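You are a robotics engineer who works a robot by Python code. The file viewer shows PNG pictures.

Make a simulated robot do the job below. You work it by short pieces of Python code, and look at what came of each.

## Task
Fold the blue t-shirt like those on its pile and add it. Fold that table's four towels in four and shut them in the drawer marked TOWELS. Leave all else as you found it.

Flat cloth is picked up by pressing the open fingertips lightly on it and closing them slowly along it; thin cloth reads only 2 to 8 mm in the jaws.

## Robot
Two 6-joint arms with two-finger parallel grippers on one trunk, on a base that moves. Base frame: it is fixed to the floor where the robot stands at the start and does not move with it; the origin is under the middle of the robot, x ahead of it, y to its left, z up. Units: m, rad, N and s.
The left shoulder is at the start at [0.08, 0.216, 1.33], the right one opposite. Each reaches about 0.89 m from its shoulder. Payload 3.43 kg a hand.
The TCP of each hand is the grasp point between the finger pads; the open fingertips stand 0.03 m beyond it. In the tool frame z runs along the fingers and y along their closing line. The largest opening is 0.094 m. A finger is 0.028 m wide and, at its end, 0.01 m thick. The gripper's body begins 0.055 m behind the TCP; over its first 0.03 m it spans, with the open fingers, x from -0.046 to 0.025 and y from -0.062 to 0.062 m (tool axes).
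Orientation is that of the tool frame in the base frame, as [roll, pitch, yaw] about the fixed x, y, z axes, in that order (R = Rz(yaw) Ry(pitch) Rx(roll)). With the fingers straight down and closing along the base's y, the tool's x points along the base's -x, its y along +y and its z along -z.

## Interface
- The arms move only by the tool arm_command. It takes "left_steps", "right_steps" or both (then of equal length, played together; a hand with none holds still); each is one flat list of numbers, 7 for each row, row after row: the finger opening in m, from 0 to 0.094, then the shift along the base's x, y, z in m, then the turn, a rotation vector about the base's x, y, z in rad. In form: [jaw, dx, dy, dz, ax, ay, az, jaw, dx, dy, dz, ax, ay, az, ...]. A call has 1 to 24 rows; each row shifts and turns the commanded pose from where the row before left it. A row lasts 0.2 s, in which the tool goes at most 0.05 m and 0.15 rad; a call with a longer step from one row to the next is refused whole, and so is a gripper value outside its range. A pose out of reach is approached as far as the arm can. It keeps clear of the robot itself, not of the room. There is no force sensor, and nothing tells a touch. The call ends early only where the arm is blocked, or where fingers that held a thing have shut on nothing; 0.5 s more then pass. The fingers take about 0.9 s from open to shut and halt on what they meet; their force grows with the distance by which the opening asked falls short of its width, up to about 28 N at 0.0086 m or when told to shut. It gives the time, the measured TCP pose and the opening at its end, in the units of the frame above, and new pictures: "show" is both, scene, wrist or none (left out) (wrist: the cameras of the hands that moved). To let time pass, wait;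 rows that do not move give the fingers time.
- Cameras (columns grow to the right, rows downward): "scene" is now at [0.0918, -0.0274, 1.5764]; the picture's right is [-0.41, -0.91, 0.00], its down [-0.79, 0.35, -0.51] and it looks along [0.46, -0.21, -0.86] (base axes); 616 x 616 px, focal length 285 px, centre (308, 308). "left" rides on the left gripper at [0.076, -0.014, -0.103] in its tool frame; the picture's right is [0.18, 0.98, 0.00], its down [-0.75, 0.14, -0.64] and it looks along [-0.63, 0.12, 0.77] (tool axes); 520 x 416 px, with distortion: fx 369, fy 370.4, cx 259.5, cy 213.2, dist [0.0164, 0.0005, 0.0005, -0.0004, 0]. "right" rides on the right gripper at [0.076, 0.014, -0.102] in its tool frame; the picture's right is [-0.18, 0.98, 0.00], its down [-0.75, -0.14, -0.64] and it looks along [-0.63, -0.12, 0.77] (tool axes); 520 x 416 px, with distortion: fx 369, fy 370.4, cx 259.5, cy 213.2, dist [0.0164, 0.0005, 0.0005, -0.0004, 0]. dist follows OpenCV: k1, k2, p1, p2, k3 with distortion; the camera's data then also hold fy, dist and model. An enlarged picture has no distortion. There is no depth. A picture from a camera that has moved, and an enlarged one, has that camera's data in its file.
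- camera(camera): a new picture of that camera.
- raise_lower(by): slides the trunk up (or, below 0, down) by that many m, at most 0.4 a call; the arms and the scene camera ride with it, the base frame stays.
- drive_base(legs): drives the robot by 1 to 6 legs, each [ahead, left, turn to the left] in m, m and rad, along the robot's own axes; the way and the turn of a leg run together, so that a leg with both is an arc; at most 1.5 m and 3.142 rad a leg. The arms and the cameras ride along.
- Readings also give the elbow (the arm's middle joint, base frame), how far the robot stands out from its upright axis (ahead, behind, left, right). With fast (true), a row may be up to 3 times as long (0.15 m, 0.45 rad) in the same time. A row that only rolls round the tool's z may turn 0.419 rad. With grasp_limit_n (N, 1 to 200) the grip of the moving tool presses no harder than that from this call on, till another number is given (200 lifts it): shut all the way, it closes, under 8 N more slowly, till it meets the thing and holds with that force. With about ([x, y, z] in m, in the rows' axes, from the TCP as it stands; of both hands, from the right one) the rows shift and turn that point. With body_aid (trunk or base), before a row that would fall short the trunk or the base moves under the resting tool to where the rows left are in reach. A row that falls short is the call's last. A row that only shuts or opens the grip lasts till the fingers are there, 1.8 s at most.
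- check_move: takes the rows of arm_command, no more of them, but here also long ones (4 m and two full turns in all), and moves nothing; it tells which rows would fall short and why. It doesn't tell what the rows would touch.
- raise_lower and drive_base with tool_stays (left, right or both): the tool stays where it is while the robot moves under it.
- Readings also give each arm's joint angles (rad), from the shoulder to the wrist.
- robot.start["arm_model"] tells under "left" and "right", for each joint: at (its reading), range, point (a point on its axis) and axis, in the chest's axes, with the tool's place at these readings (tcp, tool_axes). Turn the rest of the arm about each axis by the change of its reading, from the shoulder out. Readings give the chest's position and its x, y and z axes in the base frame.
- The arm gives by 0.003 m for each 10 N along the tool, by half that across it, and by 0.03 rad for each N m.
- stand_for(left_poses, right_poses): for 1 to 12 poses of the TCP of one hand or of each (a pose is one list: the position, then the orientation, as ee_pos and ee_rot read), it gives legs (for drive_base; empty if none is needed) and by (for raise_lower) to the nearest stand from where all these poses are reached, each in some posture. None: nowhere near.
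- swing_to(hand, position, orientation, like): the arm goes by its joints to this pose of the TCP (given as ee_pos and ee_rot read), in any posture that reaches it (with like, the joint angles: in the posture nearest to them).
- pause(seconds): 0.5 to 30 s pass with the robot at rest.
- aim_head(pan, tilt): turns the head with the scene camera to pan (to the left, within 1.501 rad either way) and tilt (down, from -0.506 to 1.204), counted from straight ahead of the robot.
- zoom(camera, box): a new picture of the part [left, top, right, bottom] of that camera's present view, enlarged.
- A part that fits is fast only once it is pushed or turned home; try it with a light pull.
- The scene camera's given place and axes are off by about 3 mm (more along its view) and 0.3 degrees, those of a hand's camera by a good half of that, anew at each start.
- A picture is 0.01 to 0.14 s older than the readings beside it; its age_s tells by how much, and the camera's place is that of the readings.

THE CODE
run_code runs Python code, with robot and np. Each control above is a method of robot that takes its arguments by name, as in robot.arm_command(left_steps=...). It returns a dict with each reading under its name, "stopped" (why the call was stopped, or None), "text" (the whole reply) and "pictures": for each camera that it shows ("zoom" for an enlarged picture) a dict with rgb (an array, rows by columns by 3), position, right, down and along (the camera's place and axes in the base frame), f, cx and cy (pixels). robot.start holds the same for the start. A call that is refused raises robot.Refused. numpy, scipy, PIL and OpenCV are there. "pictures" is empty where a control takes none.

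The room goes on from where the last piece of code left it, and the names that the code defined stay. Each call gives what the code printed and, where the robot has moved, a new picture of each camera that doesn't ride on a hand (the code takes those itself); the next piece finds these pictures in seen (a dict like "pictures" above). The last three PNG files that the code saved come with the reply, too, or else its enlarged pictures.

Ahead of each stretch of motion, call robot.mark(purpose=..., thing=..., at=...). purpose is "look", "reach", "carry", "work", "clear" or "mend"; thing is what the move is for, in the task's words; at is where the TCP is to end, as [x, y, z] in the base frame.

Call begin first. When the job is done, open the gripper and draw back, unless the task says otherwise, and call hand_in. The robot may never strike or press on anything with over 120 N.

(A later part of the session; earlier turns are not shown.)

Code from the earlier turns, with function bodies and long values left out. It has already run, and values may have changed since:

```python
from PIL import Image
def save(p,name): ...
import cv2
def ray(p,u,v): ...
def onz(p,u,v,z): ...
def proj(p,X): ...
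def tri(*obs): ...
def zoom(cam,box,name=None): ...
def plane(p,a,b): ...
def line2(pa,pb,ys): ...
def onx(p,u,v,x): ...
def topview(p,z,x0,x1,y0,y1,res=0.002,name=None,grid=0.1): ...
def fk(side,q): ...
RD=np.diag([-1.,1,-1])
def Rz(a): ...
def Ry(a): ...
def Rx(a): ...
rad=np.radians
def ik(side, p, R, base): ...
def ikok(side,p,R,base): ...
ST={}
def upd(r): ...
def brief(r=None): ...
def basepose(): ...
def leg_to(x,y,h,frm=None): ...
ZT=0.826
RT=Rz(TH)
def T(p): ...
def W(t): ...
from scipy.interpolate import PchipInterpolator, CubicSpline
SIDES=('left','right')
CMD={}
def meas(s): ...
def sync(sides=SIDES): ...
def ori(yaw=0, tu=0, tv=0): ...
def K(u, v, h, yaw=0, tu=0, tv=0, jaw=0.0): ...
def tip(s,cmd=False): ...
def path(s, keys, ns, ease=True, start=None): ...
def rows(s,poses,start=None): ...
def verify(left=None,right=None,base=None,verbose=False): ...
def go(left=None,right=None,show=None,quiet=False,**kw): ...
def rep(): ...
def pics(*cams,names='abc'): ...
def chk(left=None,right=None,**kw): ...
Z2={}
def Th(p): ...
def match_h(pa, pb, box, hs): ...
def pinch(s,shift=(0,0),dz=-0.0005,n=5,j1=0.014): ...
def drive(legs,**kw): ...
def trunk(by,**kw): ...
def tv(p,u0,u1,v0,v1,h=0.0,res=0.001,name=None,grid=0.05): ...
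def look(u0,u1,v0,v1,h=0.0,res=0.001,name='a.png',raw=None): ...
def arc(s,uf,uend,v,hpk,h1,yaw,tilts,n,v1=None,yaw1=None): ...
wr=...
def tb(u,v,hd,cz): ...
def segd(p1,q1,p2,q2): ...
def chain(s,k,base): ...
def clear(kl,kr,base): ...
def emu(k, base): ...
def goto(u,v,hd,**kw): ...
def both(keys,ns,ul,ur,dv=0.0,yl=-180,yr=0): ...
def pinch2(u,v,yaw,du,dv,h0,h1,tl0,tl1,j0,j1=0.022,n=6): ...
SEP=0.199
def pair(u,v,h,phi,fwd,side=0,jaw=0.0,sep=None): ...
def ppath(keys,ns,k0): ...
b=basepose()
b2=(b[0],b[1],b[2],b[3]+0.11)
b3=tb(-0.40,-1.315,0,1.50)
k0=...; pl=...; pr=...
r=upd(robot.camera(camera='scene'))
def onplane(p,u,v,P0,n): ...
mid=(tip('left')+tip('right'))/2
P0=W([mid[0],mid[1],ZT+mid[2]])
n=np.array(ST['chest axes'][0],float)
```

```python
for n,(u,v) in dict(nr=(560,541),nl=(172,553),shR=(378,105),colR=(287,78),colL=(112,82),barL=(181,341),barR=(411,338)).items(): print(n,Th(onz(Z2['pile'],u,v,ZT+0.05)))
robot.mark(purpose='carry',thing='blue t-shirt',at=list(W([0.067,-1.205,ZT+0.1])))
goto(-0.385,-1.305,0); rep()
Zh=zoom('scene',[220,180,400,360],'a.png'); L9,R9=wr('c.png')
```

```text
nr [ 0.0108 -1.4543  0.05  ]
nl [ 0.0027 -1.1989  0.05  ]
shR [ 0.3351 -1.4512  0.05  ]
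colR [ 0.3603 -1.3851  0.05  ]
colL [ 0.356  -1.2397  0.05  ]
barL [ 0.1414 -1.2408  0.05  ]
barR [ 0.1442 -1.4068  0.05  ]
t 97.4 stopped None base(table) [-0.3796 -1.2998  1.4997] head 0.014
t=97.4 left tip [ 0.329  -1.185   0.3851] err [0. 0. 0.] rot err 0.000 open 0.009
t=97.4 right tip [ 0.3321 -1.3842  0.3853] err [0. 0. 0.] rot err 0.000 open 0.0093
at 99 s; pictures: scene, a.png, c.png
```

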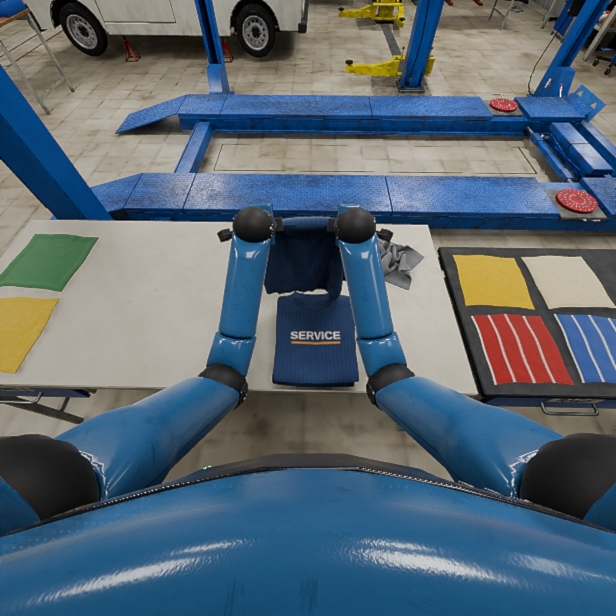

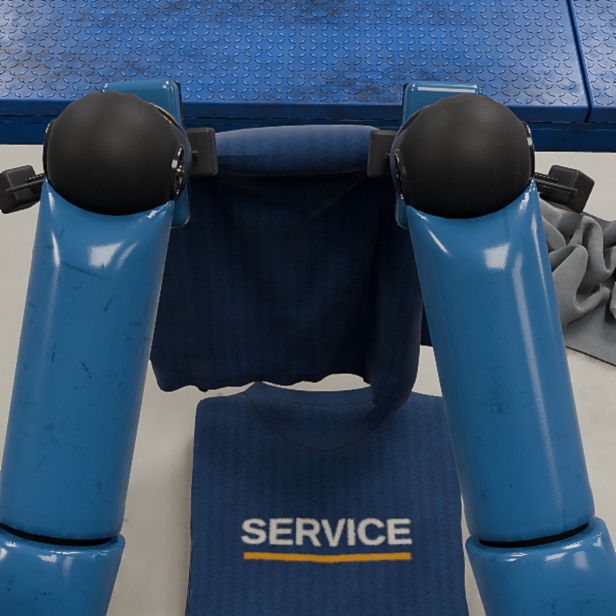

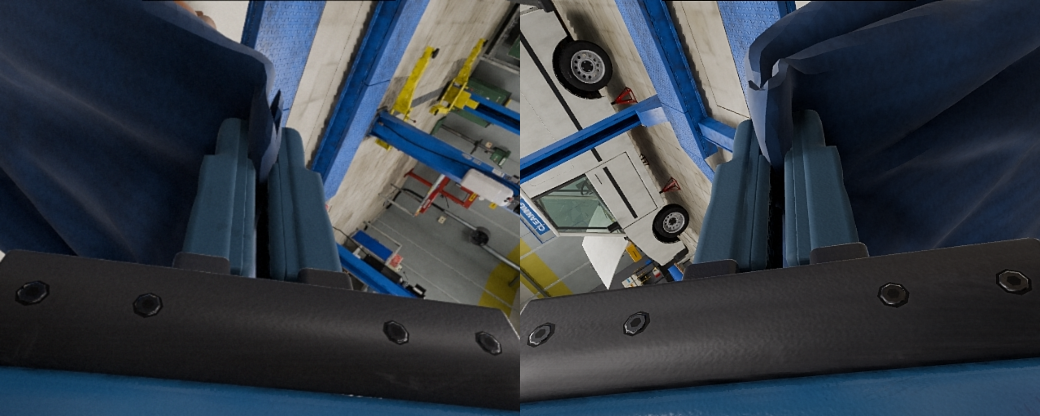

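```python
a,b=tip('left'),tip('right'); m=(a+b)/2; ph=np.degrees(np.arctan2(a[1]-b[1],a[0]-b[0])); print(m,ph)
k0=(m[0],m[1],m[2],ph,50,0,0)
pl,pr=ppath([(0.372,-1.312,0.38,91,50,0,0),(0.362,-1.312,0.348,91,50,0,0),(0.295,-1.313,0.322,91,50,0,0),(0.22,-1.314,0.272,91,51,0,0),(0.14,-1.315,0.19,91,53,0,0),(0.09,-1.316,0.125,91,55,0,0),(0.066,-1.316,0.088,91,56,0,0)],[3,2,3,3,4,3,3],k0)
ok=verify(pl,pr); t=chk(pl,pr)
if ok and 'short' not in t:
    go(pl,pr); L9,R9=wr('c.png'); z=look(-0.08,0.5,-1.6,-1.05,h=0.06,raw='b.png')
```

```text
[ 0.3306 -1.2846  0.3852] 90.8937870837108
left 21 rows, max step 0.033 turn 0.013 | last ok d=0.505 q=[-0.68 -0.33  1.7  -0.9  -0.74 -0.33] elz=1.15
right 21 rows, max step 0.033 turn 0.013 | last ok d=0.494 q=[-0.5  -0.4   1.75  0.8  -0.58  0.52] elz=1.15
check: every row is in reach
t=104.7 left tip [ 0.0635 -1.2178  0.0883] err [-0.0007 -0.0013  0.0003] rot err 0.002 open 0.009
t=104.7 right tip [ 0.0681 -1.4175  0.0875] err [ 0.0004 -0.0021 -0.0004] rot err 0.006 open 0.0093
at 105 s; pictures: scene, c.png, b.png, a.png
```

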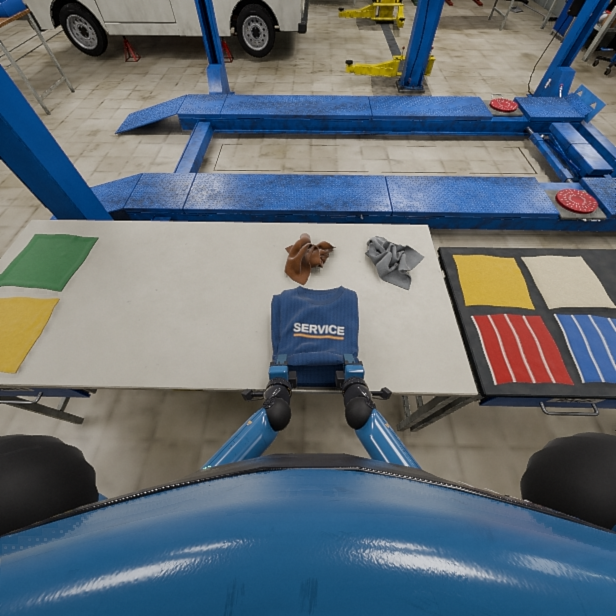

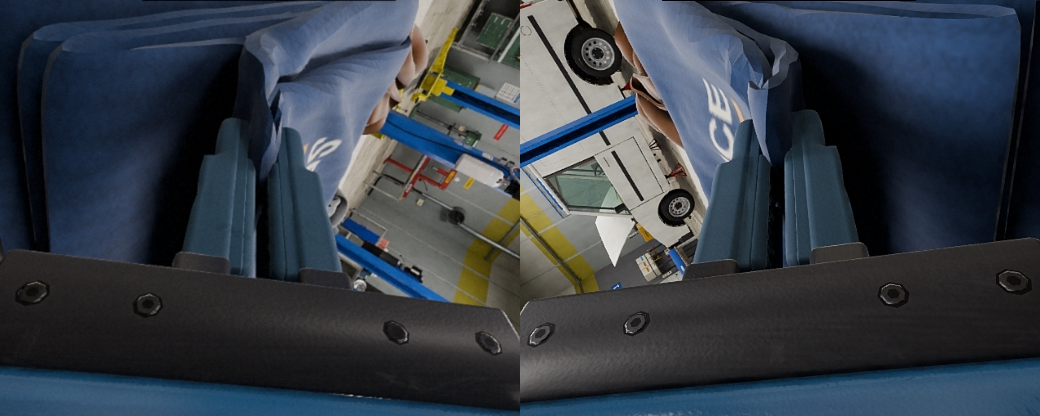

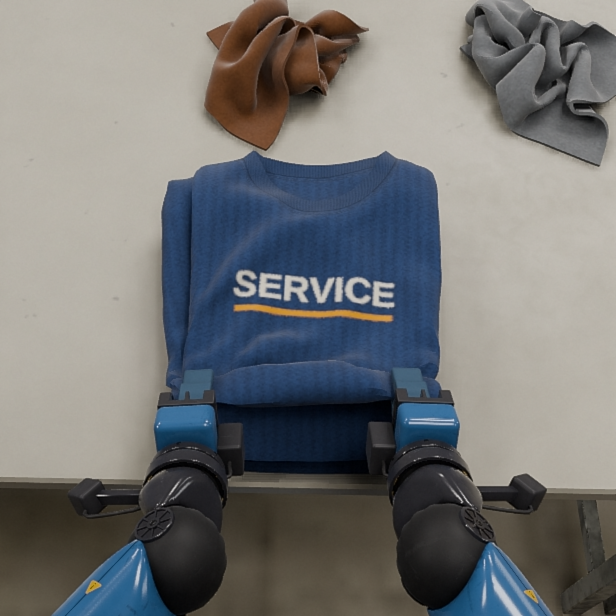

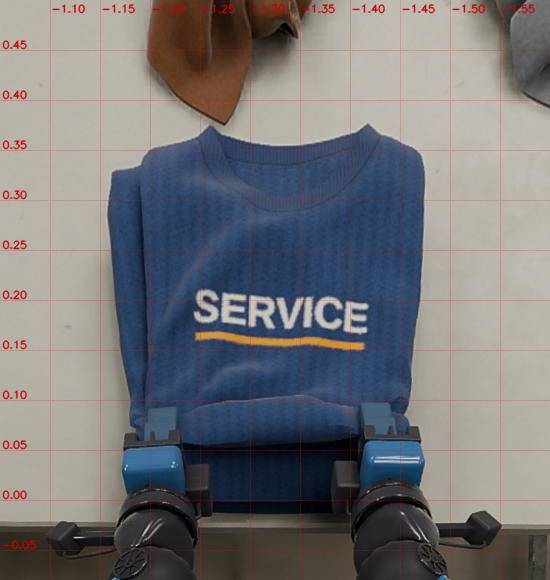

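```python
k0=(0.066,-1.316,0.088,91,56,0,0)
p1,p2=ppath([(0.053,-1.315,0.083,91,60,0,0)],[2],k0)
k1=(0.053,-1.315,0.083,91,60,0,0)
q1,q2=ppath([(0.052,-1.315,0.085,91,60,0,0.028),(0.04,-1.315,0.087,91,60,0,0.04),(-0.015,-1.315,0.092,91,58,0,0.04),(-0.04,-1.315,0.12,91,50,0,0.04)],[2,2,4,2],k1)
ok=verify(p1+q1,p2+q2); t=chk(p1+q1,p2+q2)
if ok and 'short' not in t:
    go(p1,p2,quiet=True)
    robot.mark(purpose='clear',thing='blue t-shirt',at=list(q1[-1][0]))
    go(q1,q2); L9,R9=wr('c.png'); z=look(-0.08,0.5,-1.6,-1.05,h=0.06,raw='b.png')
```

```text
left 12 rows, max step 0.021 turn 0.076 | last ok d=0.432 q=[-1.04 -0.54  2.   -0.84 -1.1  -0.21] elz=1.17
right 12 rows, max step 0.021 turn 0.076 | last ok d=0.422 q=[-0.89 -0.62  2.03  0.82 -0.95  0.31] elz=1.18
check: every row is in reach
t=108.7 left tip [-0.0426 -1.2167  0.1198] err [-0.0009 -0.0012 -0.0002] rot err 0.003 open 0.04
t=108.7 right tip [-0.039  -1.4163  0.1194] err [-0.0008 -0.0018 -0.0007] rot err 0.005 open 0.0394
at 109 s; pictures: scene, c.png, b.png, a.png
```

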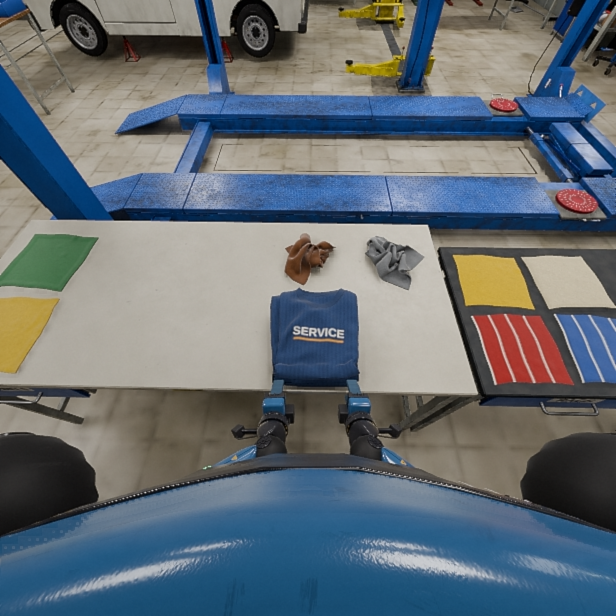

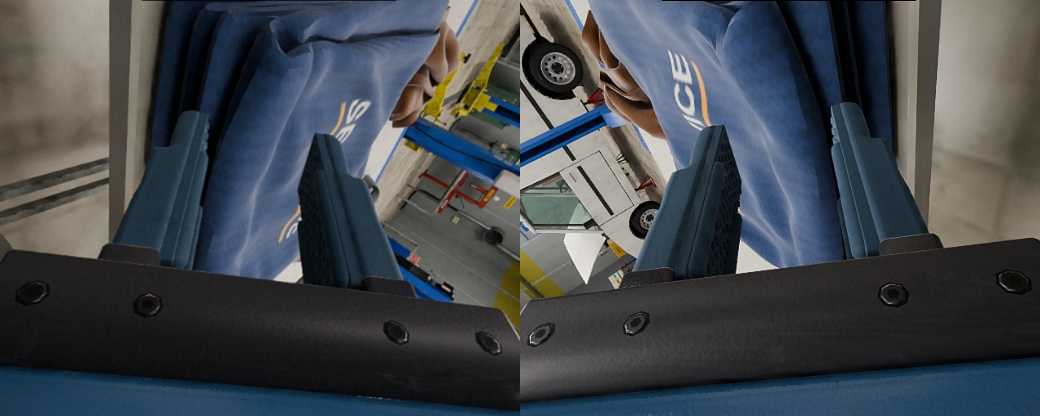

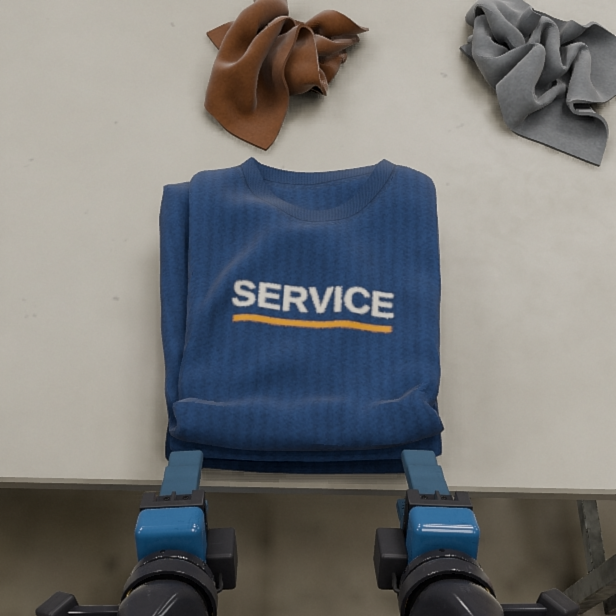

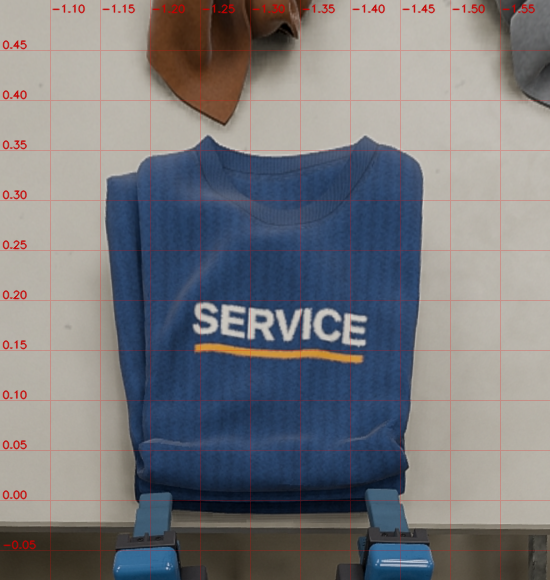

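```python
Z3={}
Z3['brown']=zoom('scene',[275,224,341,290],'a.png')
Z3['grey']=zoom('scene',[358,226,430,298],'b.png')
Z3['other']=zoom('scene',[380,340,616,470],'c.png')
```

```text
at 109 s; pictures: a.png, b.png, c.png
```

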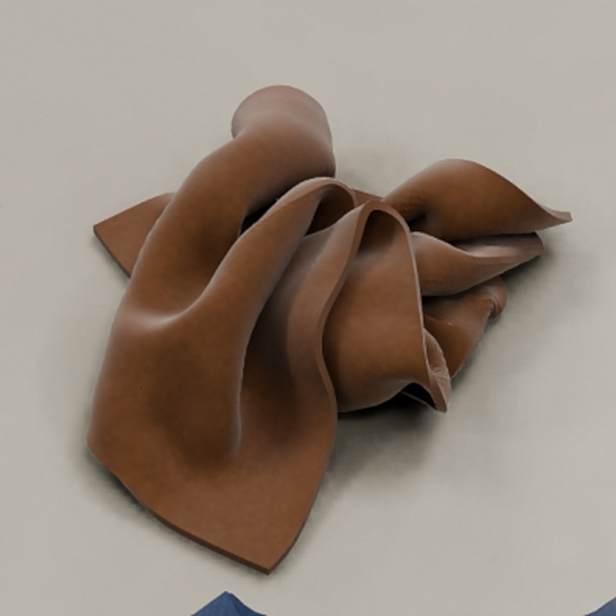

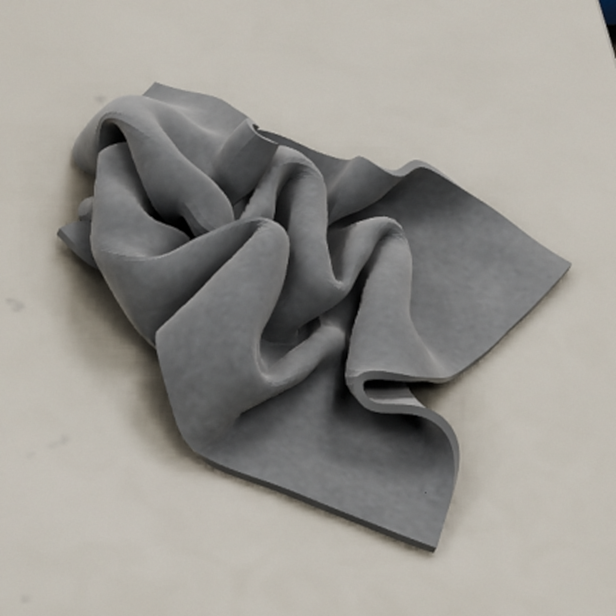

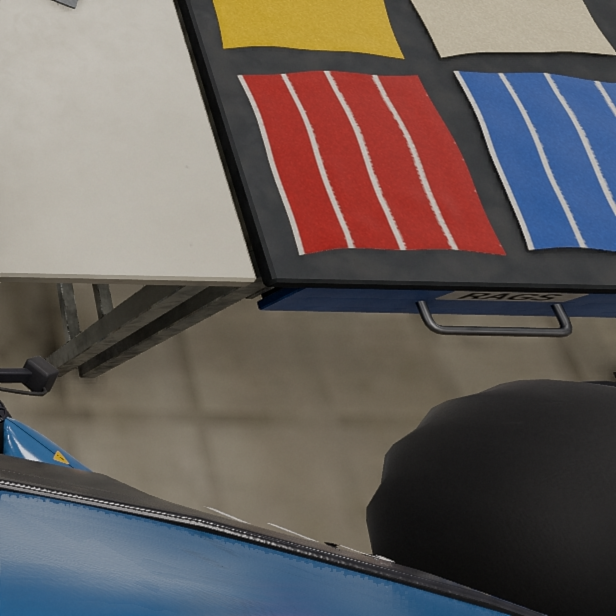

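```python
def ang(a,b): return np.degrees(np.arctan2(b[1]-a[1],b[0]-a[0]))
B=[Th(onz(Z3['brown'],u,v,ZT)) for u,v in((269,569),(165,518),(315,480),(95,226),(570,213))]; print(np.array(B),ang(B[0],B[1]),ang(B[0],B[2]))
G=[Th(onz(Z3['grey'],u,v,ZT)) for u,v in((435,546),(215,460),(454,490),(570,263),(155,83),(58,231))]; print(np.array(G),ang(G[0],G[1]),ang(G[0],G[2]))
print(tri((Z3['brown'],269,569),(Z2['crump'],146,394))[0], Th(tri((Z3['grey'],435,546),(Z2['crump'],552,408))[0]))
print('leg foot',Th(onz(Z3['other'],48,372,0.0)),'table corner',Th(onz(Z3['other'],257,278,ZT)))
# shirt on the pile, from two views later
Zs=z
```

```text
[[ 0.4221 -1.2732  0.    ]
 [ 0.4496 -1.2267  0.    ]
 [ 0.472  -1.2925  0.    ]
 [ 0.6256 -1.1856  0.    ]
 [ 0.6375 -1.4122  0.    ]] 59.42030199297472 -21.17167541952859
[[ 0.4041 -1.6951  0.    ]
 [ 0.4538 -1.5985  0.    ]
 [ 0.4373 -1.71    0.    ]
 [ 0.5838 -1.7951  0.    ]
 [ 0.7107 -1.5989  0.    ]
 [ 0.602  -1.5369  0.    ]] 62.77876851976814 -24.080804147075778
[ 1.0449 -1.2443  0.8304] [ 0.4033 -1.6942  0.0042]
leg foot [ 0.0216 -1.8138 -0.826 ] table corner [-0.0082 -1.8468  0.    ]
at 109 s; pictures: none, as the robot has not moved
```

```python
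b=basepose(); st=tb(-0.215,-1.435,0,1.36)
tl=K(0.457,-1.26,0.085,-71,jaw=0.045); tr=K(0.441,-1.681,0.085,109,jaw=0.045)
print(ikok('left',*K(0.457,-1.26,-0.003,-71)[:2],st),ikok('right',*K(0.441,-1.681,-0.003,109)[:2],st))
ml=emu(K(0.27,-1.29,0.07,-82,tu=30,jaw=0.045),st); mr=emu(K(0.26,-1.62,0.07,100,tu=30,jaw=0.045),st)
pl=path('left',[ml,emu(tl,st)],[7,6]); pr=path('right',[mr,emu(tr,st)],[7,6])
ok=verify(pl,pr); t=chk(pl,pr)
print([np.round(Th(p+0.03*R[:,2]),3) for p,R,j in pl[:6]])
if ok and 'short' not in t:
    robot.mark(purpose='reach',thing='brown and grey towels',at=list(K(0.457,-1.26,0)[0]))
    go(pl,pr); goto(-0.218,-1.435,0); trunk(-0.14); rep()
    La,Ra=wr('c.png'); z=look(-0.08,0.8,-1.9,-1.05,raw='b.png')
```

```text
ok d=0.666 q=[-0.07  0.79  0.67  0.   -1.46 -1.17] elz=1.13 ok d=0.651 q=[ 0.05  0.7   0.84 -0.   -1.54  1.96] elz=1.11
left 13 rows, max step 0.040 turn 0.100 | last ok d=0.631 q=[-0.07  0.75  1.01  0.   -1.76 -1.17] elz=1.26
right 13 rows, max step 0.040 turn 0.098 | last ok d=0.616 q=[ 0.05  0.69  1.12  0.   -1.81  1.96] elz=1.24
check: every row is in reach
[array([-0.032, -1.209,  0.131]), array([-0.014, -1.197,  0.149]), array([ 0.007, -1.186,  0.166]), array([ 0.029, -1.176,  0.181]), array([ 0.053, -1.167,  0.194]), array([ 0.078, -1.158,  0.204])]
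t=112.4 left tip [ 0.2911 -1.1192  0.2233] err [ 0.0008 -0.0013 -0.0014] rot err 0.003 open 0.0458
t=112.4 right tip [ 0.2801 -1.5411  0.2242] err [ 0.     -0.0019 -0.0005] rot err 0.004 open 0.0454
t 114.7 stopped None base(table) [-0.2135 -1.4363  1.4997] head -0.001
t 116.9 stopped None chest z 1.3594
t=116.9 left tip [ 0.4561 -1.261   0.0842] err [0. 0. 0.] rot err 0.000 open 0.0458
t=116.9 right tip [ 0.4388 -1.6825  0.085 ] err [0. 0. 0.] rot err 0.000 open 0.0454
at 117 s; pictures: scene, c.png, b.png, a.png
```

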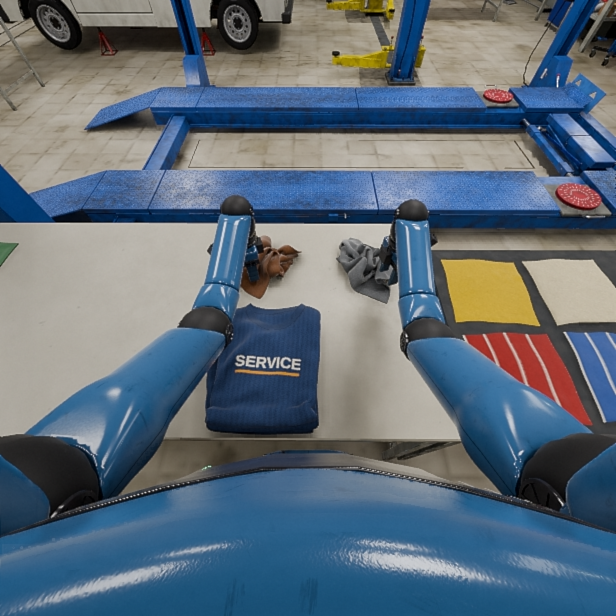

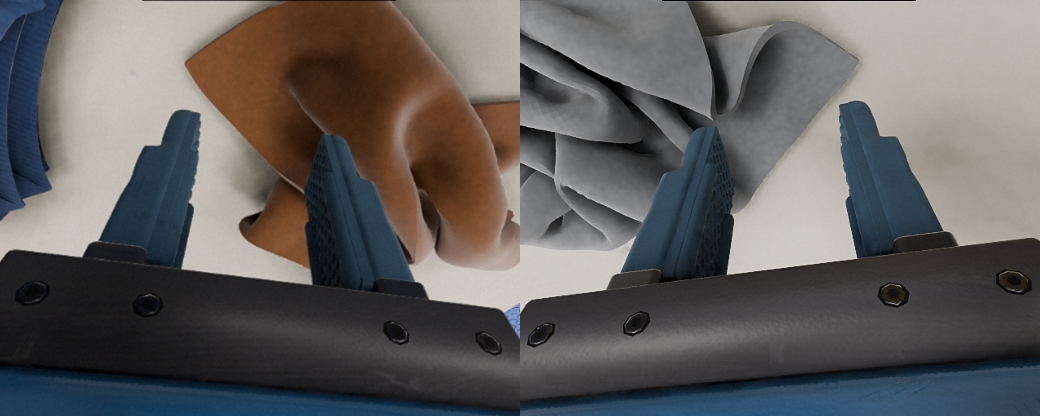

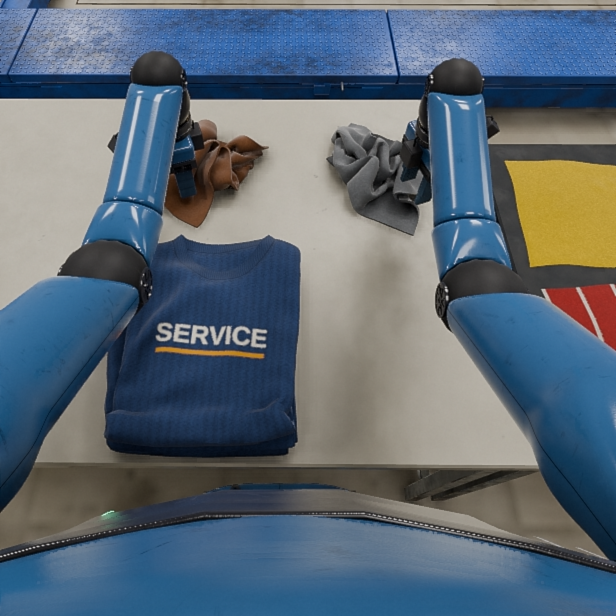

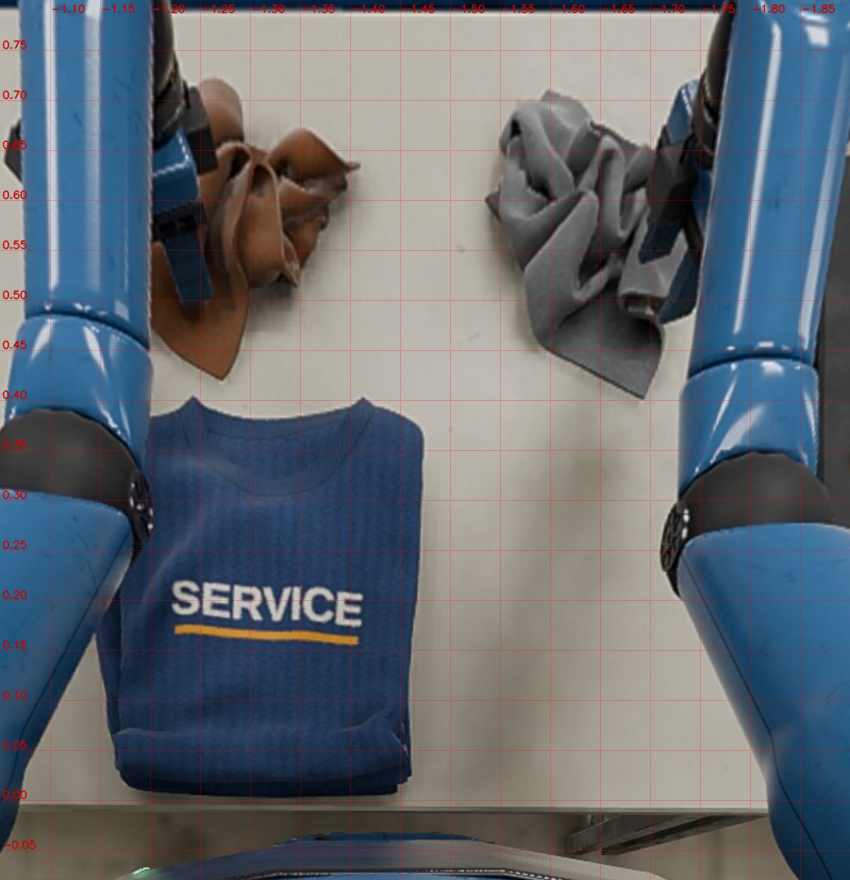

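```python
def foot(k):
    p,R,j=k; t=p+0.03*R[:,2]; out=[]
    for sg in(1,-1):
        out.append(np.array([t+R[:,0]*x+R[:,1]*sg*y for x,y in((-.014,j/2),(.014,j/2),(.014,j/2+.01),(-.014,j/2+.01))]))
    return out
def overlay(items,name='a.png',sc=1.5):
    ims=[]
    for p,ks in items:
        im=cv2.resize(p['rgb'],None,fx=sc,fy=sc,interpolation=cv2.INTER_CUBIC).copy()
        for k in ks:
            for f in foot(k): cv2.polylines(im,[np.round(proj(p,f)*sc).astype(np.int32)],True,(255,0,255),1,cv2.LINE_AA)
        ims.append(im)
    H=max(i.shape[0] for i in ims)
    Image.fromarray(np.hstack([np.pad(i,((0,H-i.shape[0]),(0,0),(0,0))) for i in ims])).save(name)
cb=Th(onz(La,186,64,ZT+0.001)); cg=Th(onz(Ra,858-520,61,ZT+0.001)); print(cb,cg)
def along(c,a,d,side=0): return c[0]+d*np.cos(rad(a))-side*np.sin(rad(a)),c[1]+d*np.sin(rad(a))+side*np.cos(rad(a))
ub,vb=along(cb,19,0.039); ug,vg=along(cg,24,0.038,0.002)
kl=K(ub,vb,0,-71,jaw=0.045); kr=K(ug,vg,0,114,jaw=0.045)
overlay([(La,[kl]),(Ra,[kr])])
for nm,(a,b) in dict(colL=((249,157),(180,235)),colR=((385,159),(268,235)),barL=((232,318),(155,349)),barR=((391,330),(265,355))).items(): print(nm,Th(tri((Zs,*a),(z,*b))[0]))
```

```text
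[ 0.4167 -1.2746  0.001 ] [ 0.3956 -1.6973  0.001 ]
colL [ 0.3637 -1.2552  0.0594]
colR [ 0.3512 -1.4141  0.0768]
barL [ 0.1429 -1.2451  0.0771]
barR [ 0.1391 -1.4118  0.0615]
at 117 s; pictures: a.png
```

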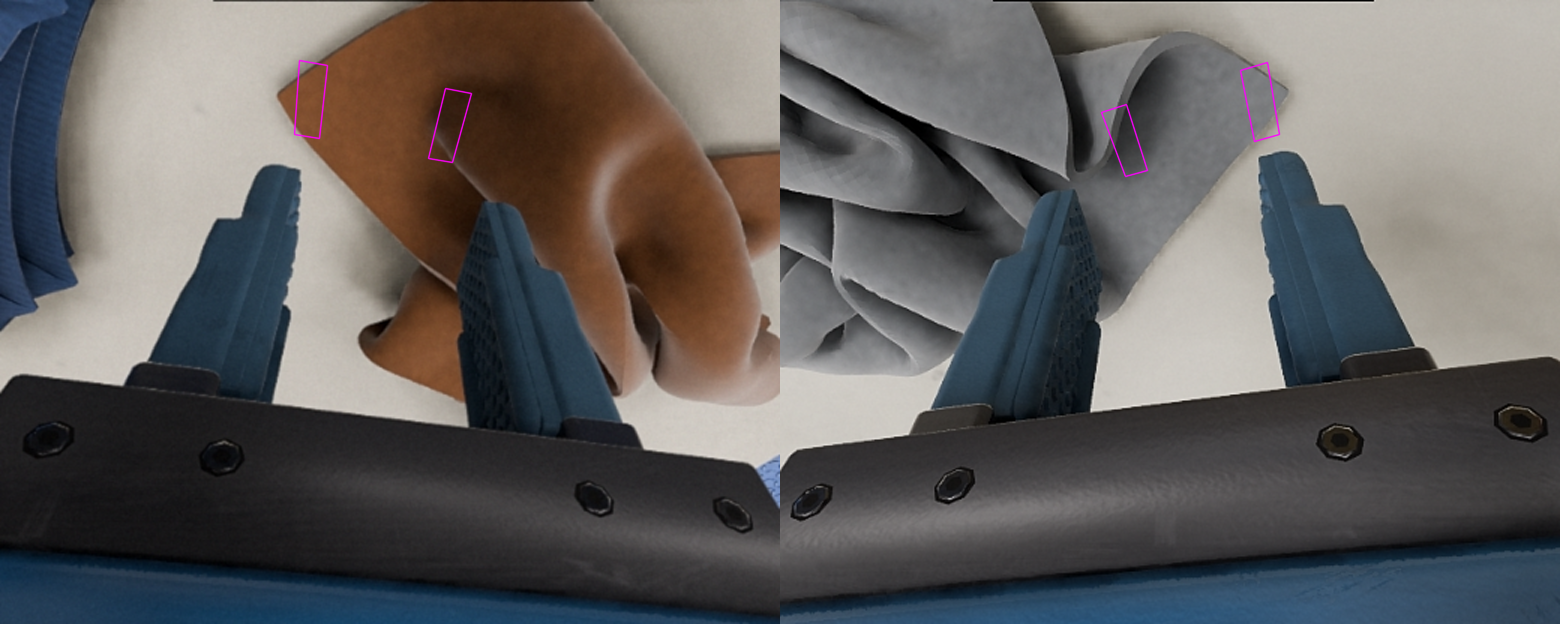

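```python
ub,vb=along(cb,17,0.035); ug,vg=along(cg,24,0.035,0.003)
pl=path('left',[K(ub,vb,0.012,-73,jaw=0.04),K(ub,vb,-0.004,-73,jaw=0.04)],[4,3])
pr=path('right',[K(ug,vg,0.012,114,jaw=0.04),K(ug,vg,-0.004,114,jaw=0.04)],[4,3])
ok=verify(pl,pr); t=chk(pl,pr)
if ok and 'short' not in t:
    go(pl,pr); wr('a.png')
    e=[meas(s)[0][2]-CMD[s][0][2] for s in SIDES]; print(e)
    if min(e)>0.0005:
        go(pinch('left',along((0,0),17,0.012),dz=0,n=4),pinch('right',along((0,0),24,0.012),dz=0,n=4)); wr('b.png')
```

```text
left 7 rows, max step 0.025 turn 0.010 | last ok d=0.662 q=[-0.08  0.76  0.72  0.   -1.48 -1.2 ] elz=1.12
right 7 rows, max step 0.026 turn 0.026 | last ok d=0.641 q=[ 0.05  0.64  0.93  0.   -1.58  2.04] elz=1.09
check: every row is in reach
t=118.6 left tip [ 0.45  -1.264 -0.002] err [-0.0002  0.0003  0.002 ] rot err 0.004 open 0.04
t=118.6 right tip [ 0.4269 -1.6802 -0.0009] err [0.0004 0.0002 0.0031] rot err 0.004 open 0.0394
[np.float64(0.002000000000000113), np.float64(0.0030999999999999917)]
t=120.7 left tip [ 0.4614 -1.261  -0.0021] err [-0.0002 -0.0002  0.0019] rot err 0.003 open 0.0048
t=120.7 right tip [ 0.4371 -1.6761 -0.0007] err [-0.0003 -0.0005  0.0033] rot err 0.005 open 0.0
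at 121 s; pictures: scene, a.png, b.png
```

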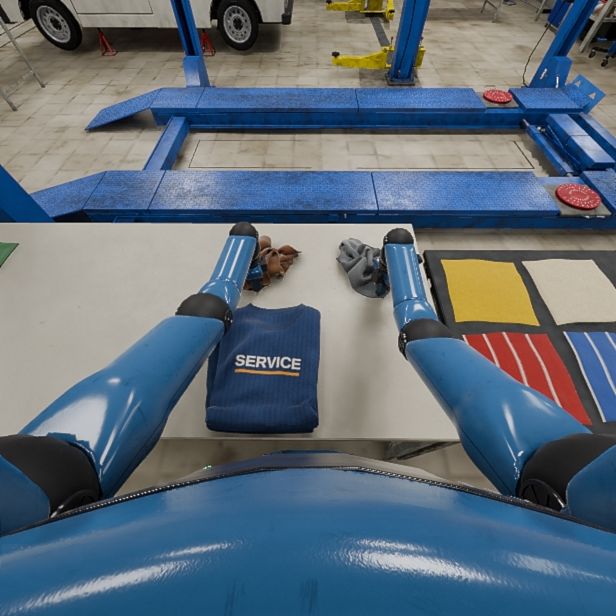

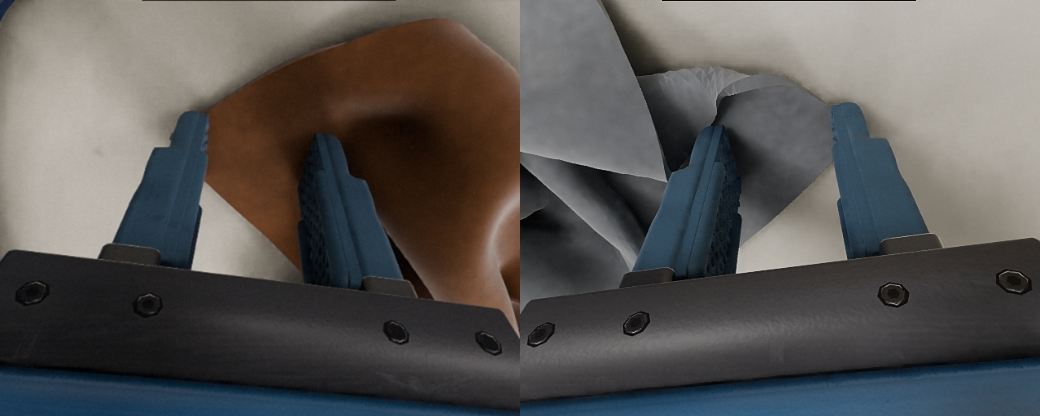

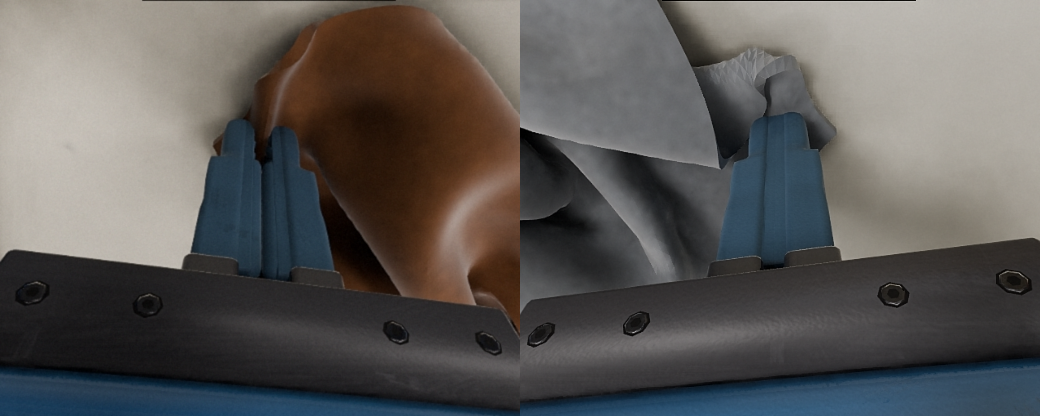

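```python
robot.mark(purpose='mend',thing='grey towel',at=list(K(ug,vg,0)[0]))
a=tip('right',True)
go(None,path('right',[K(a[0]-0.004,a[1],0.025,114,jaw=0.02),K(a[0]-0.01,a[1],0.05,114,jaw=0.045)],[2,2]))
Ra=robot.camera(camera='right')['pictures']['right']; save(Ra,'a.png'); Zg=zoom('scene',[330,225,420,315],'b.png')
```

```text
t=122.0 left tip [ 0.4623 -1.2611 -0.0023] err [ 0.0007 -0.0003  0.0017] rot err 0.003 open 0.0048
t=122.0 right tip [ 0.4264 -1.6759  0.0491] err [-0.0009 -0.0005 -0.0009] rot err 0.002 open 0.0445
at 122 s; pictures: scene, a.png, b.png
```

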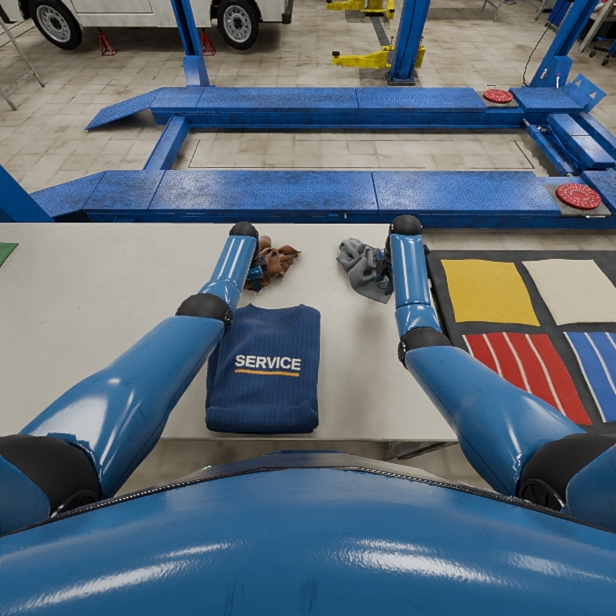

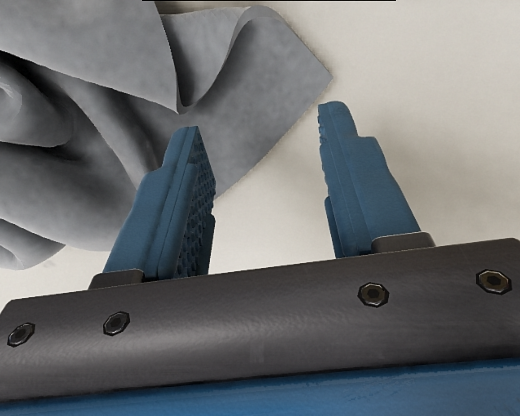

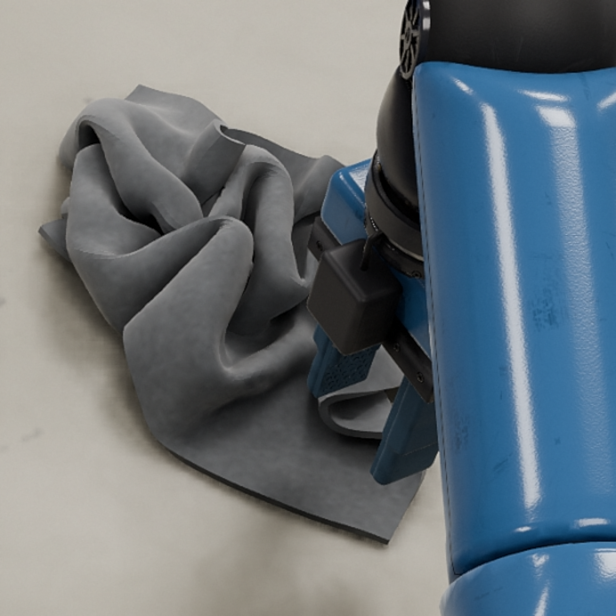

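```python
cg=Th(onz(Ra,332,76,ZT+0.001)); e2=Th(onz(Ra,220,195,ZT+0.001)); ea=ang(cg,e2); print(cg,e2,ea)
ug,vg=along(cg,ea,0.038,-0.015)
kr=K(ug,vg,0,90+ea,jaw=0.045)
overlay([(Ra,[kr]),(Zg,[kr])],sc=1.3)
print(ikok('right',*K(ug,vg,-0.004,90+ea)[:2],basepose()))
```

```text
[ 0.3945 -1.6966  0.001 ] [ 0.4358 -1.6124  0.001 ] 63.86676732747184
ok d=0.639 q=[ 0.03  0.64  0.95  0.   -1.58  2.72] elz=1.09
at 122 s; pictures: a.png
```

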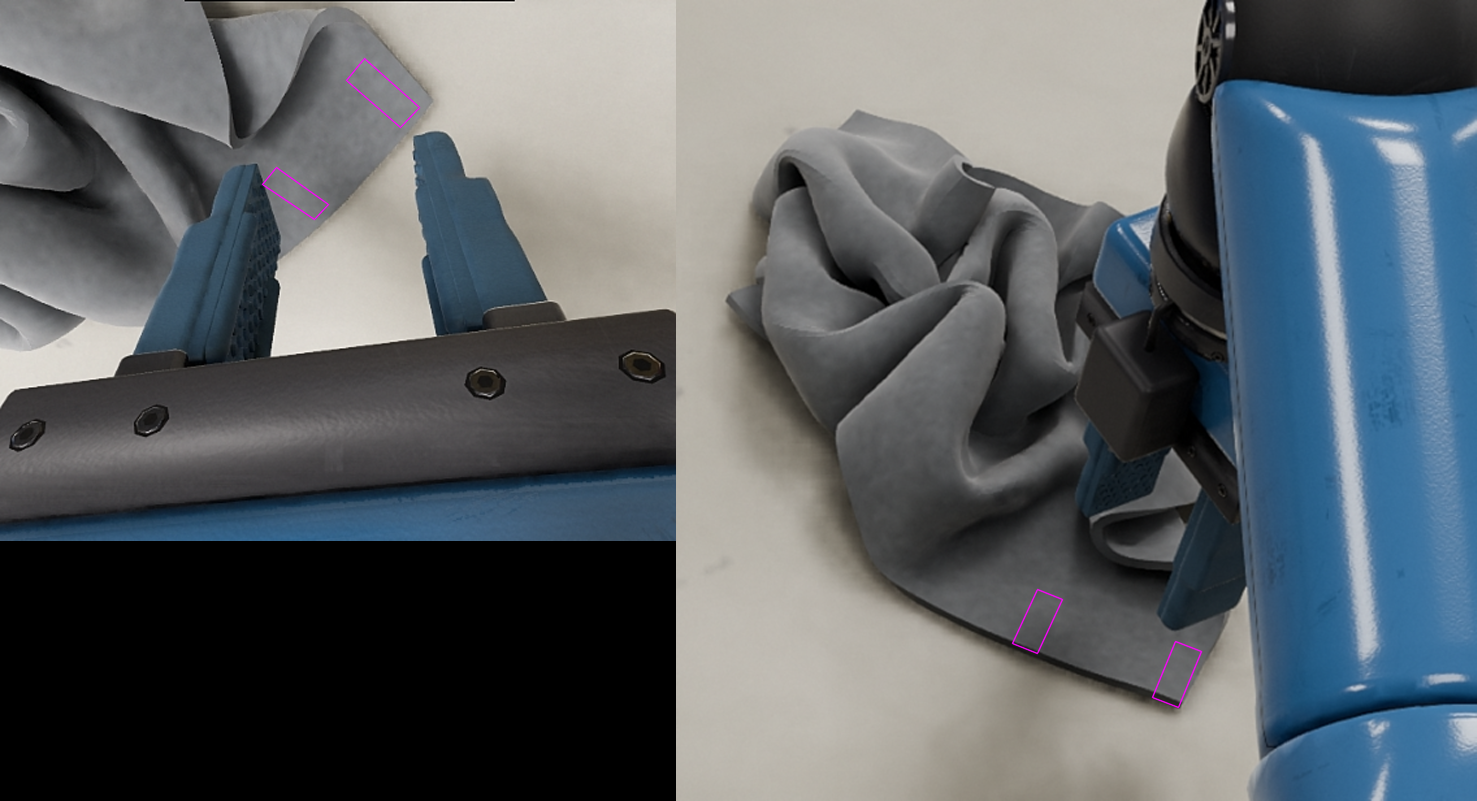

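```python
ug,vg=along(cg,ea,0.039,-0.016); yg=90+ea
pr=path('right',[K(ug,vg,0.022,yg-3,jaw=0.045),K(ug,vg,-0.0035,yg,jaw=0.045)],[5,3])
ok=verify(None,pr); t=chk(None,pr)
if ok and 'short' not in t:
    go(None,pr); pics('right')
    e=meas('right')[0][2]-CMD['right'][0][2]; print(e)
    if e>0.0005:
        go(None,pinch('right',along((0,0),ea,0.008),dz=0,n=5)); pics('right',names='b')
```

```text
right 8 rows, max step 0.010 turn 0.145 | last ok d=0.640 q=[ 0.03  0.64  0.94  0.   -1.58  2.72] elz=1.09
check: every row is in reach
t=123.9 left tip [ 0.462  -1.2611 -0.0021] err [ 0.0004 -0.0003  0.0019] rot err 0.003 open 0.0048
t=123.9 right tip [ 0.4253 -1.669  -0.0013] err [-0.0007 -0.0004  0.0022] rot err 0.002 open 0.0445
0.0021999999999999797
t=126.3 left tip [ 0.4621 -1.2611 -0.0022] err [ 0.0005 -0.0003  0.0018] rot err 0.003 open 0.0048
t=126.3 right tip [ 0.4294 -1.6622 -0.0013] err [-0.0001 -0.0007  0.0022] rot err 0.006 open 0.0061
at 126 s; pictures: scene, a.png, b.png
```

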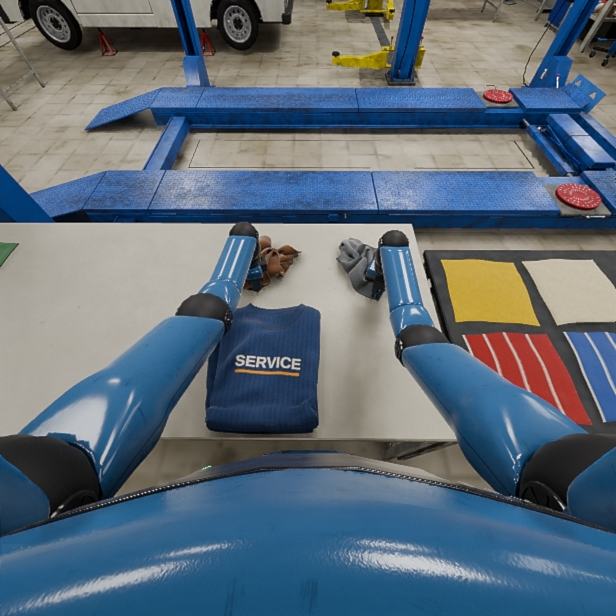

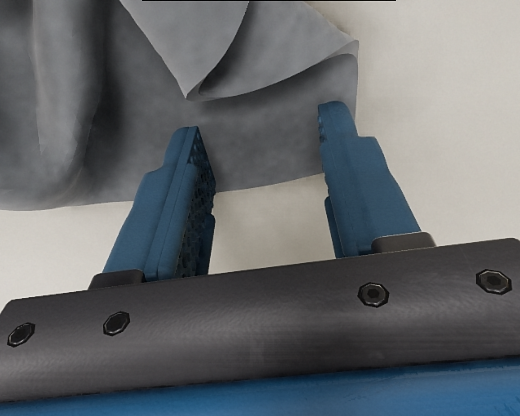

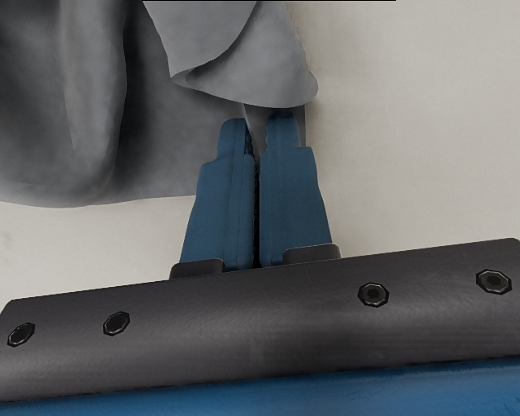

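```python
robot.mark(purpose='carry',thing='brown and grey towels',at=list(W([0.2,-0.6,ZT+0.03])))
trunk(0.14); rep()
a=tip('left'); b=tip('right')
pl=path('left',[K(0.50,-1.25,0.28,-81,tu=22),K(0.52,-1.225,0.46,-90,tu=45)],[6,6])
pr=path('right',[K(0.49,-1.655,0.28,122,tu=22),K(0.52,-1.645,0.46,90,tu=45)],[6,6])
ok=verify(pl,pr); t=chk(pl,pr)
if ok and 'short' not in t and min(ST['left_opening'],ST['right_opening'])>0.002:
    go(pl,pr); La,Ra=wr('c.png'); Zh=zoom('scene',[150,130,470,450],'b.png')
```

```text
t 128.7 stopped None chest z 1.4991
t=128.7 left tip [ 0.4616 -1.2609  0.1347] err [0. 0. 0.] rot err 0.000 open 0.0048
t=128.7 right tip [ 0.4297 -1.6618  0.1351] err [0. 0. 0.] rot err 0.000 open 0.0058
left 12 rows, max step 0.034 turn 0.078 | last ok d=0.493 q=[-0.01  0.67  1.75 -0.01 -1.64 -1.56] elz=1.24
right 12 rows, max step 0.033 turn 0.123 | last ok d=0.493 q=[-0.01  0.67  1.75  0.01 -1.64  1.56] elz=1.24
check: every row is in reach
t=132.7 left tip [ 0.5187 -1.225   0.4611] err [-0.0012  0.0002  0.0012] rot err 0.008 open 0.0048
t=132.7 right tip [ 0.5197 -1.6456  0.4614] err [-0.0003 -0.0005  0.0015] rot err 0.004 open 0.0058
at 135 s; pictures: scene, c.png, b.png
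```

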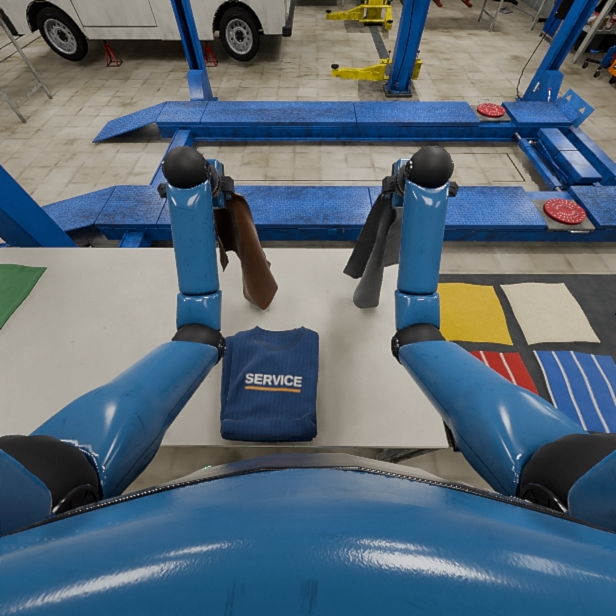

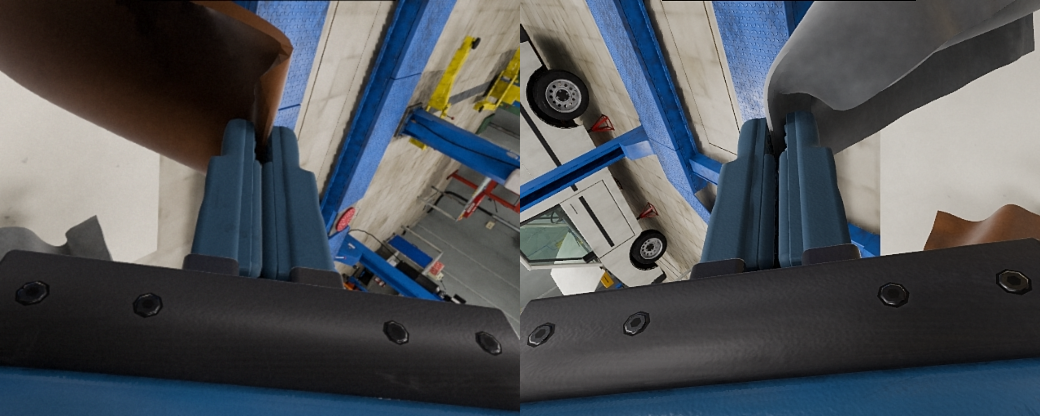

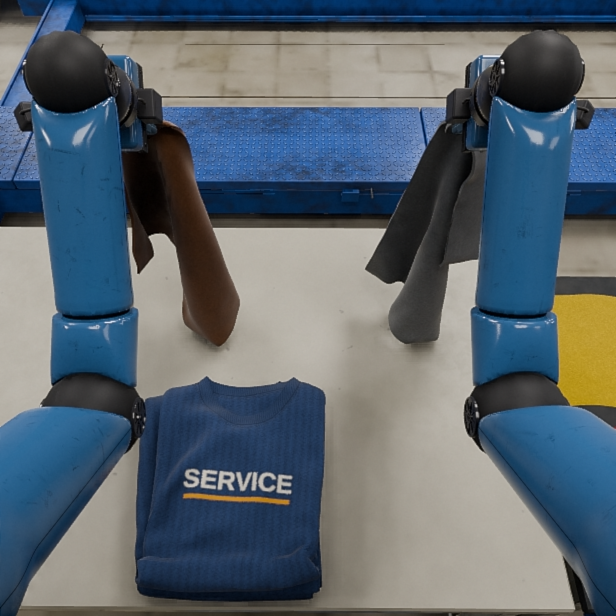

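```python
Zb0=zoom('scene',[195,185,315,315]); Zg0=zoom('scene',[315,185,445,315])
goto(-0.27,-0.765,0); rep()
Zb=zoom('scene',[190,185,320,315],'a.png'); Zg=zoom('scene',[315,185,445,315],'b.png')
```

```text
t 144.0 stopped None base(table) [-0.2695 -0.7766  1.4991] head -0.001
t=144.0 left tip [ 0.4654 -0.5685  0.4609] err [0. 0. 0.] rot err 0.000 open 0.0048
t=144.0 right tip [ 0.4668 -0.9887  0.4615] err [0. 0. 0.] rot err 0.000 open 0.0058
at 146 s; pictures: scene, a.png, b.png
```

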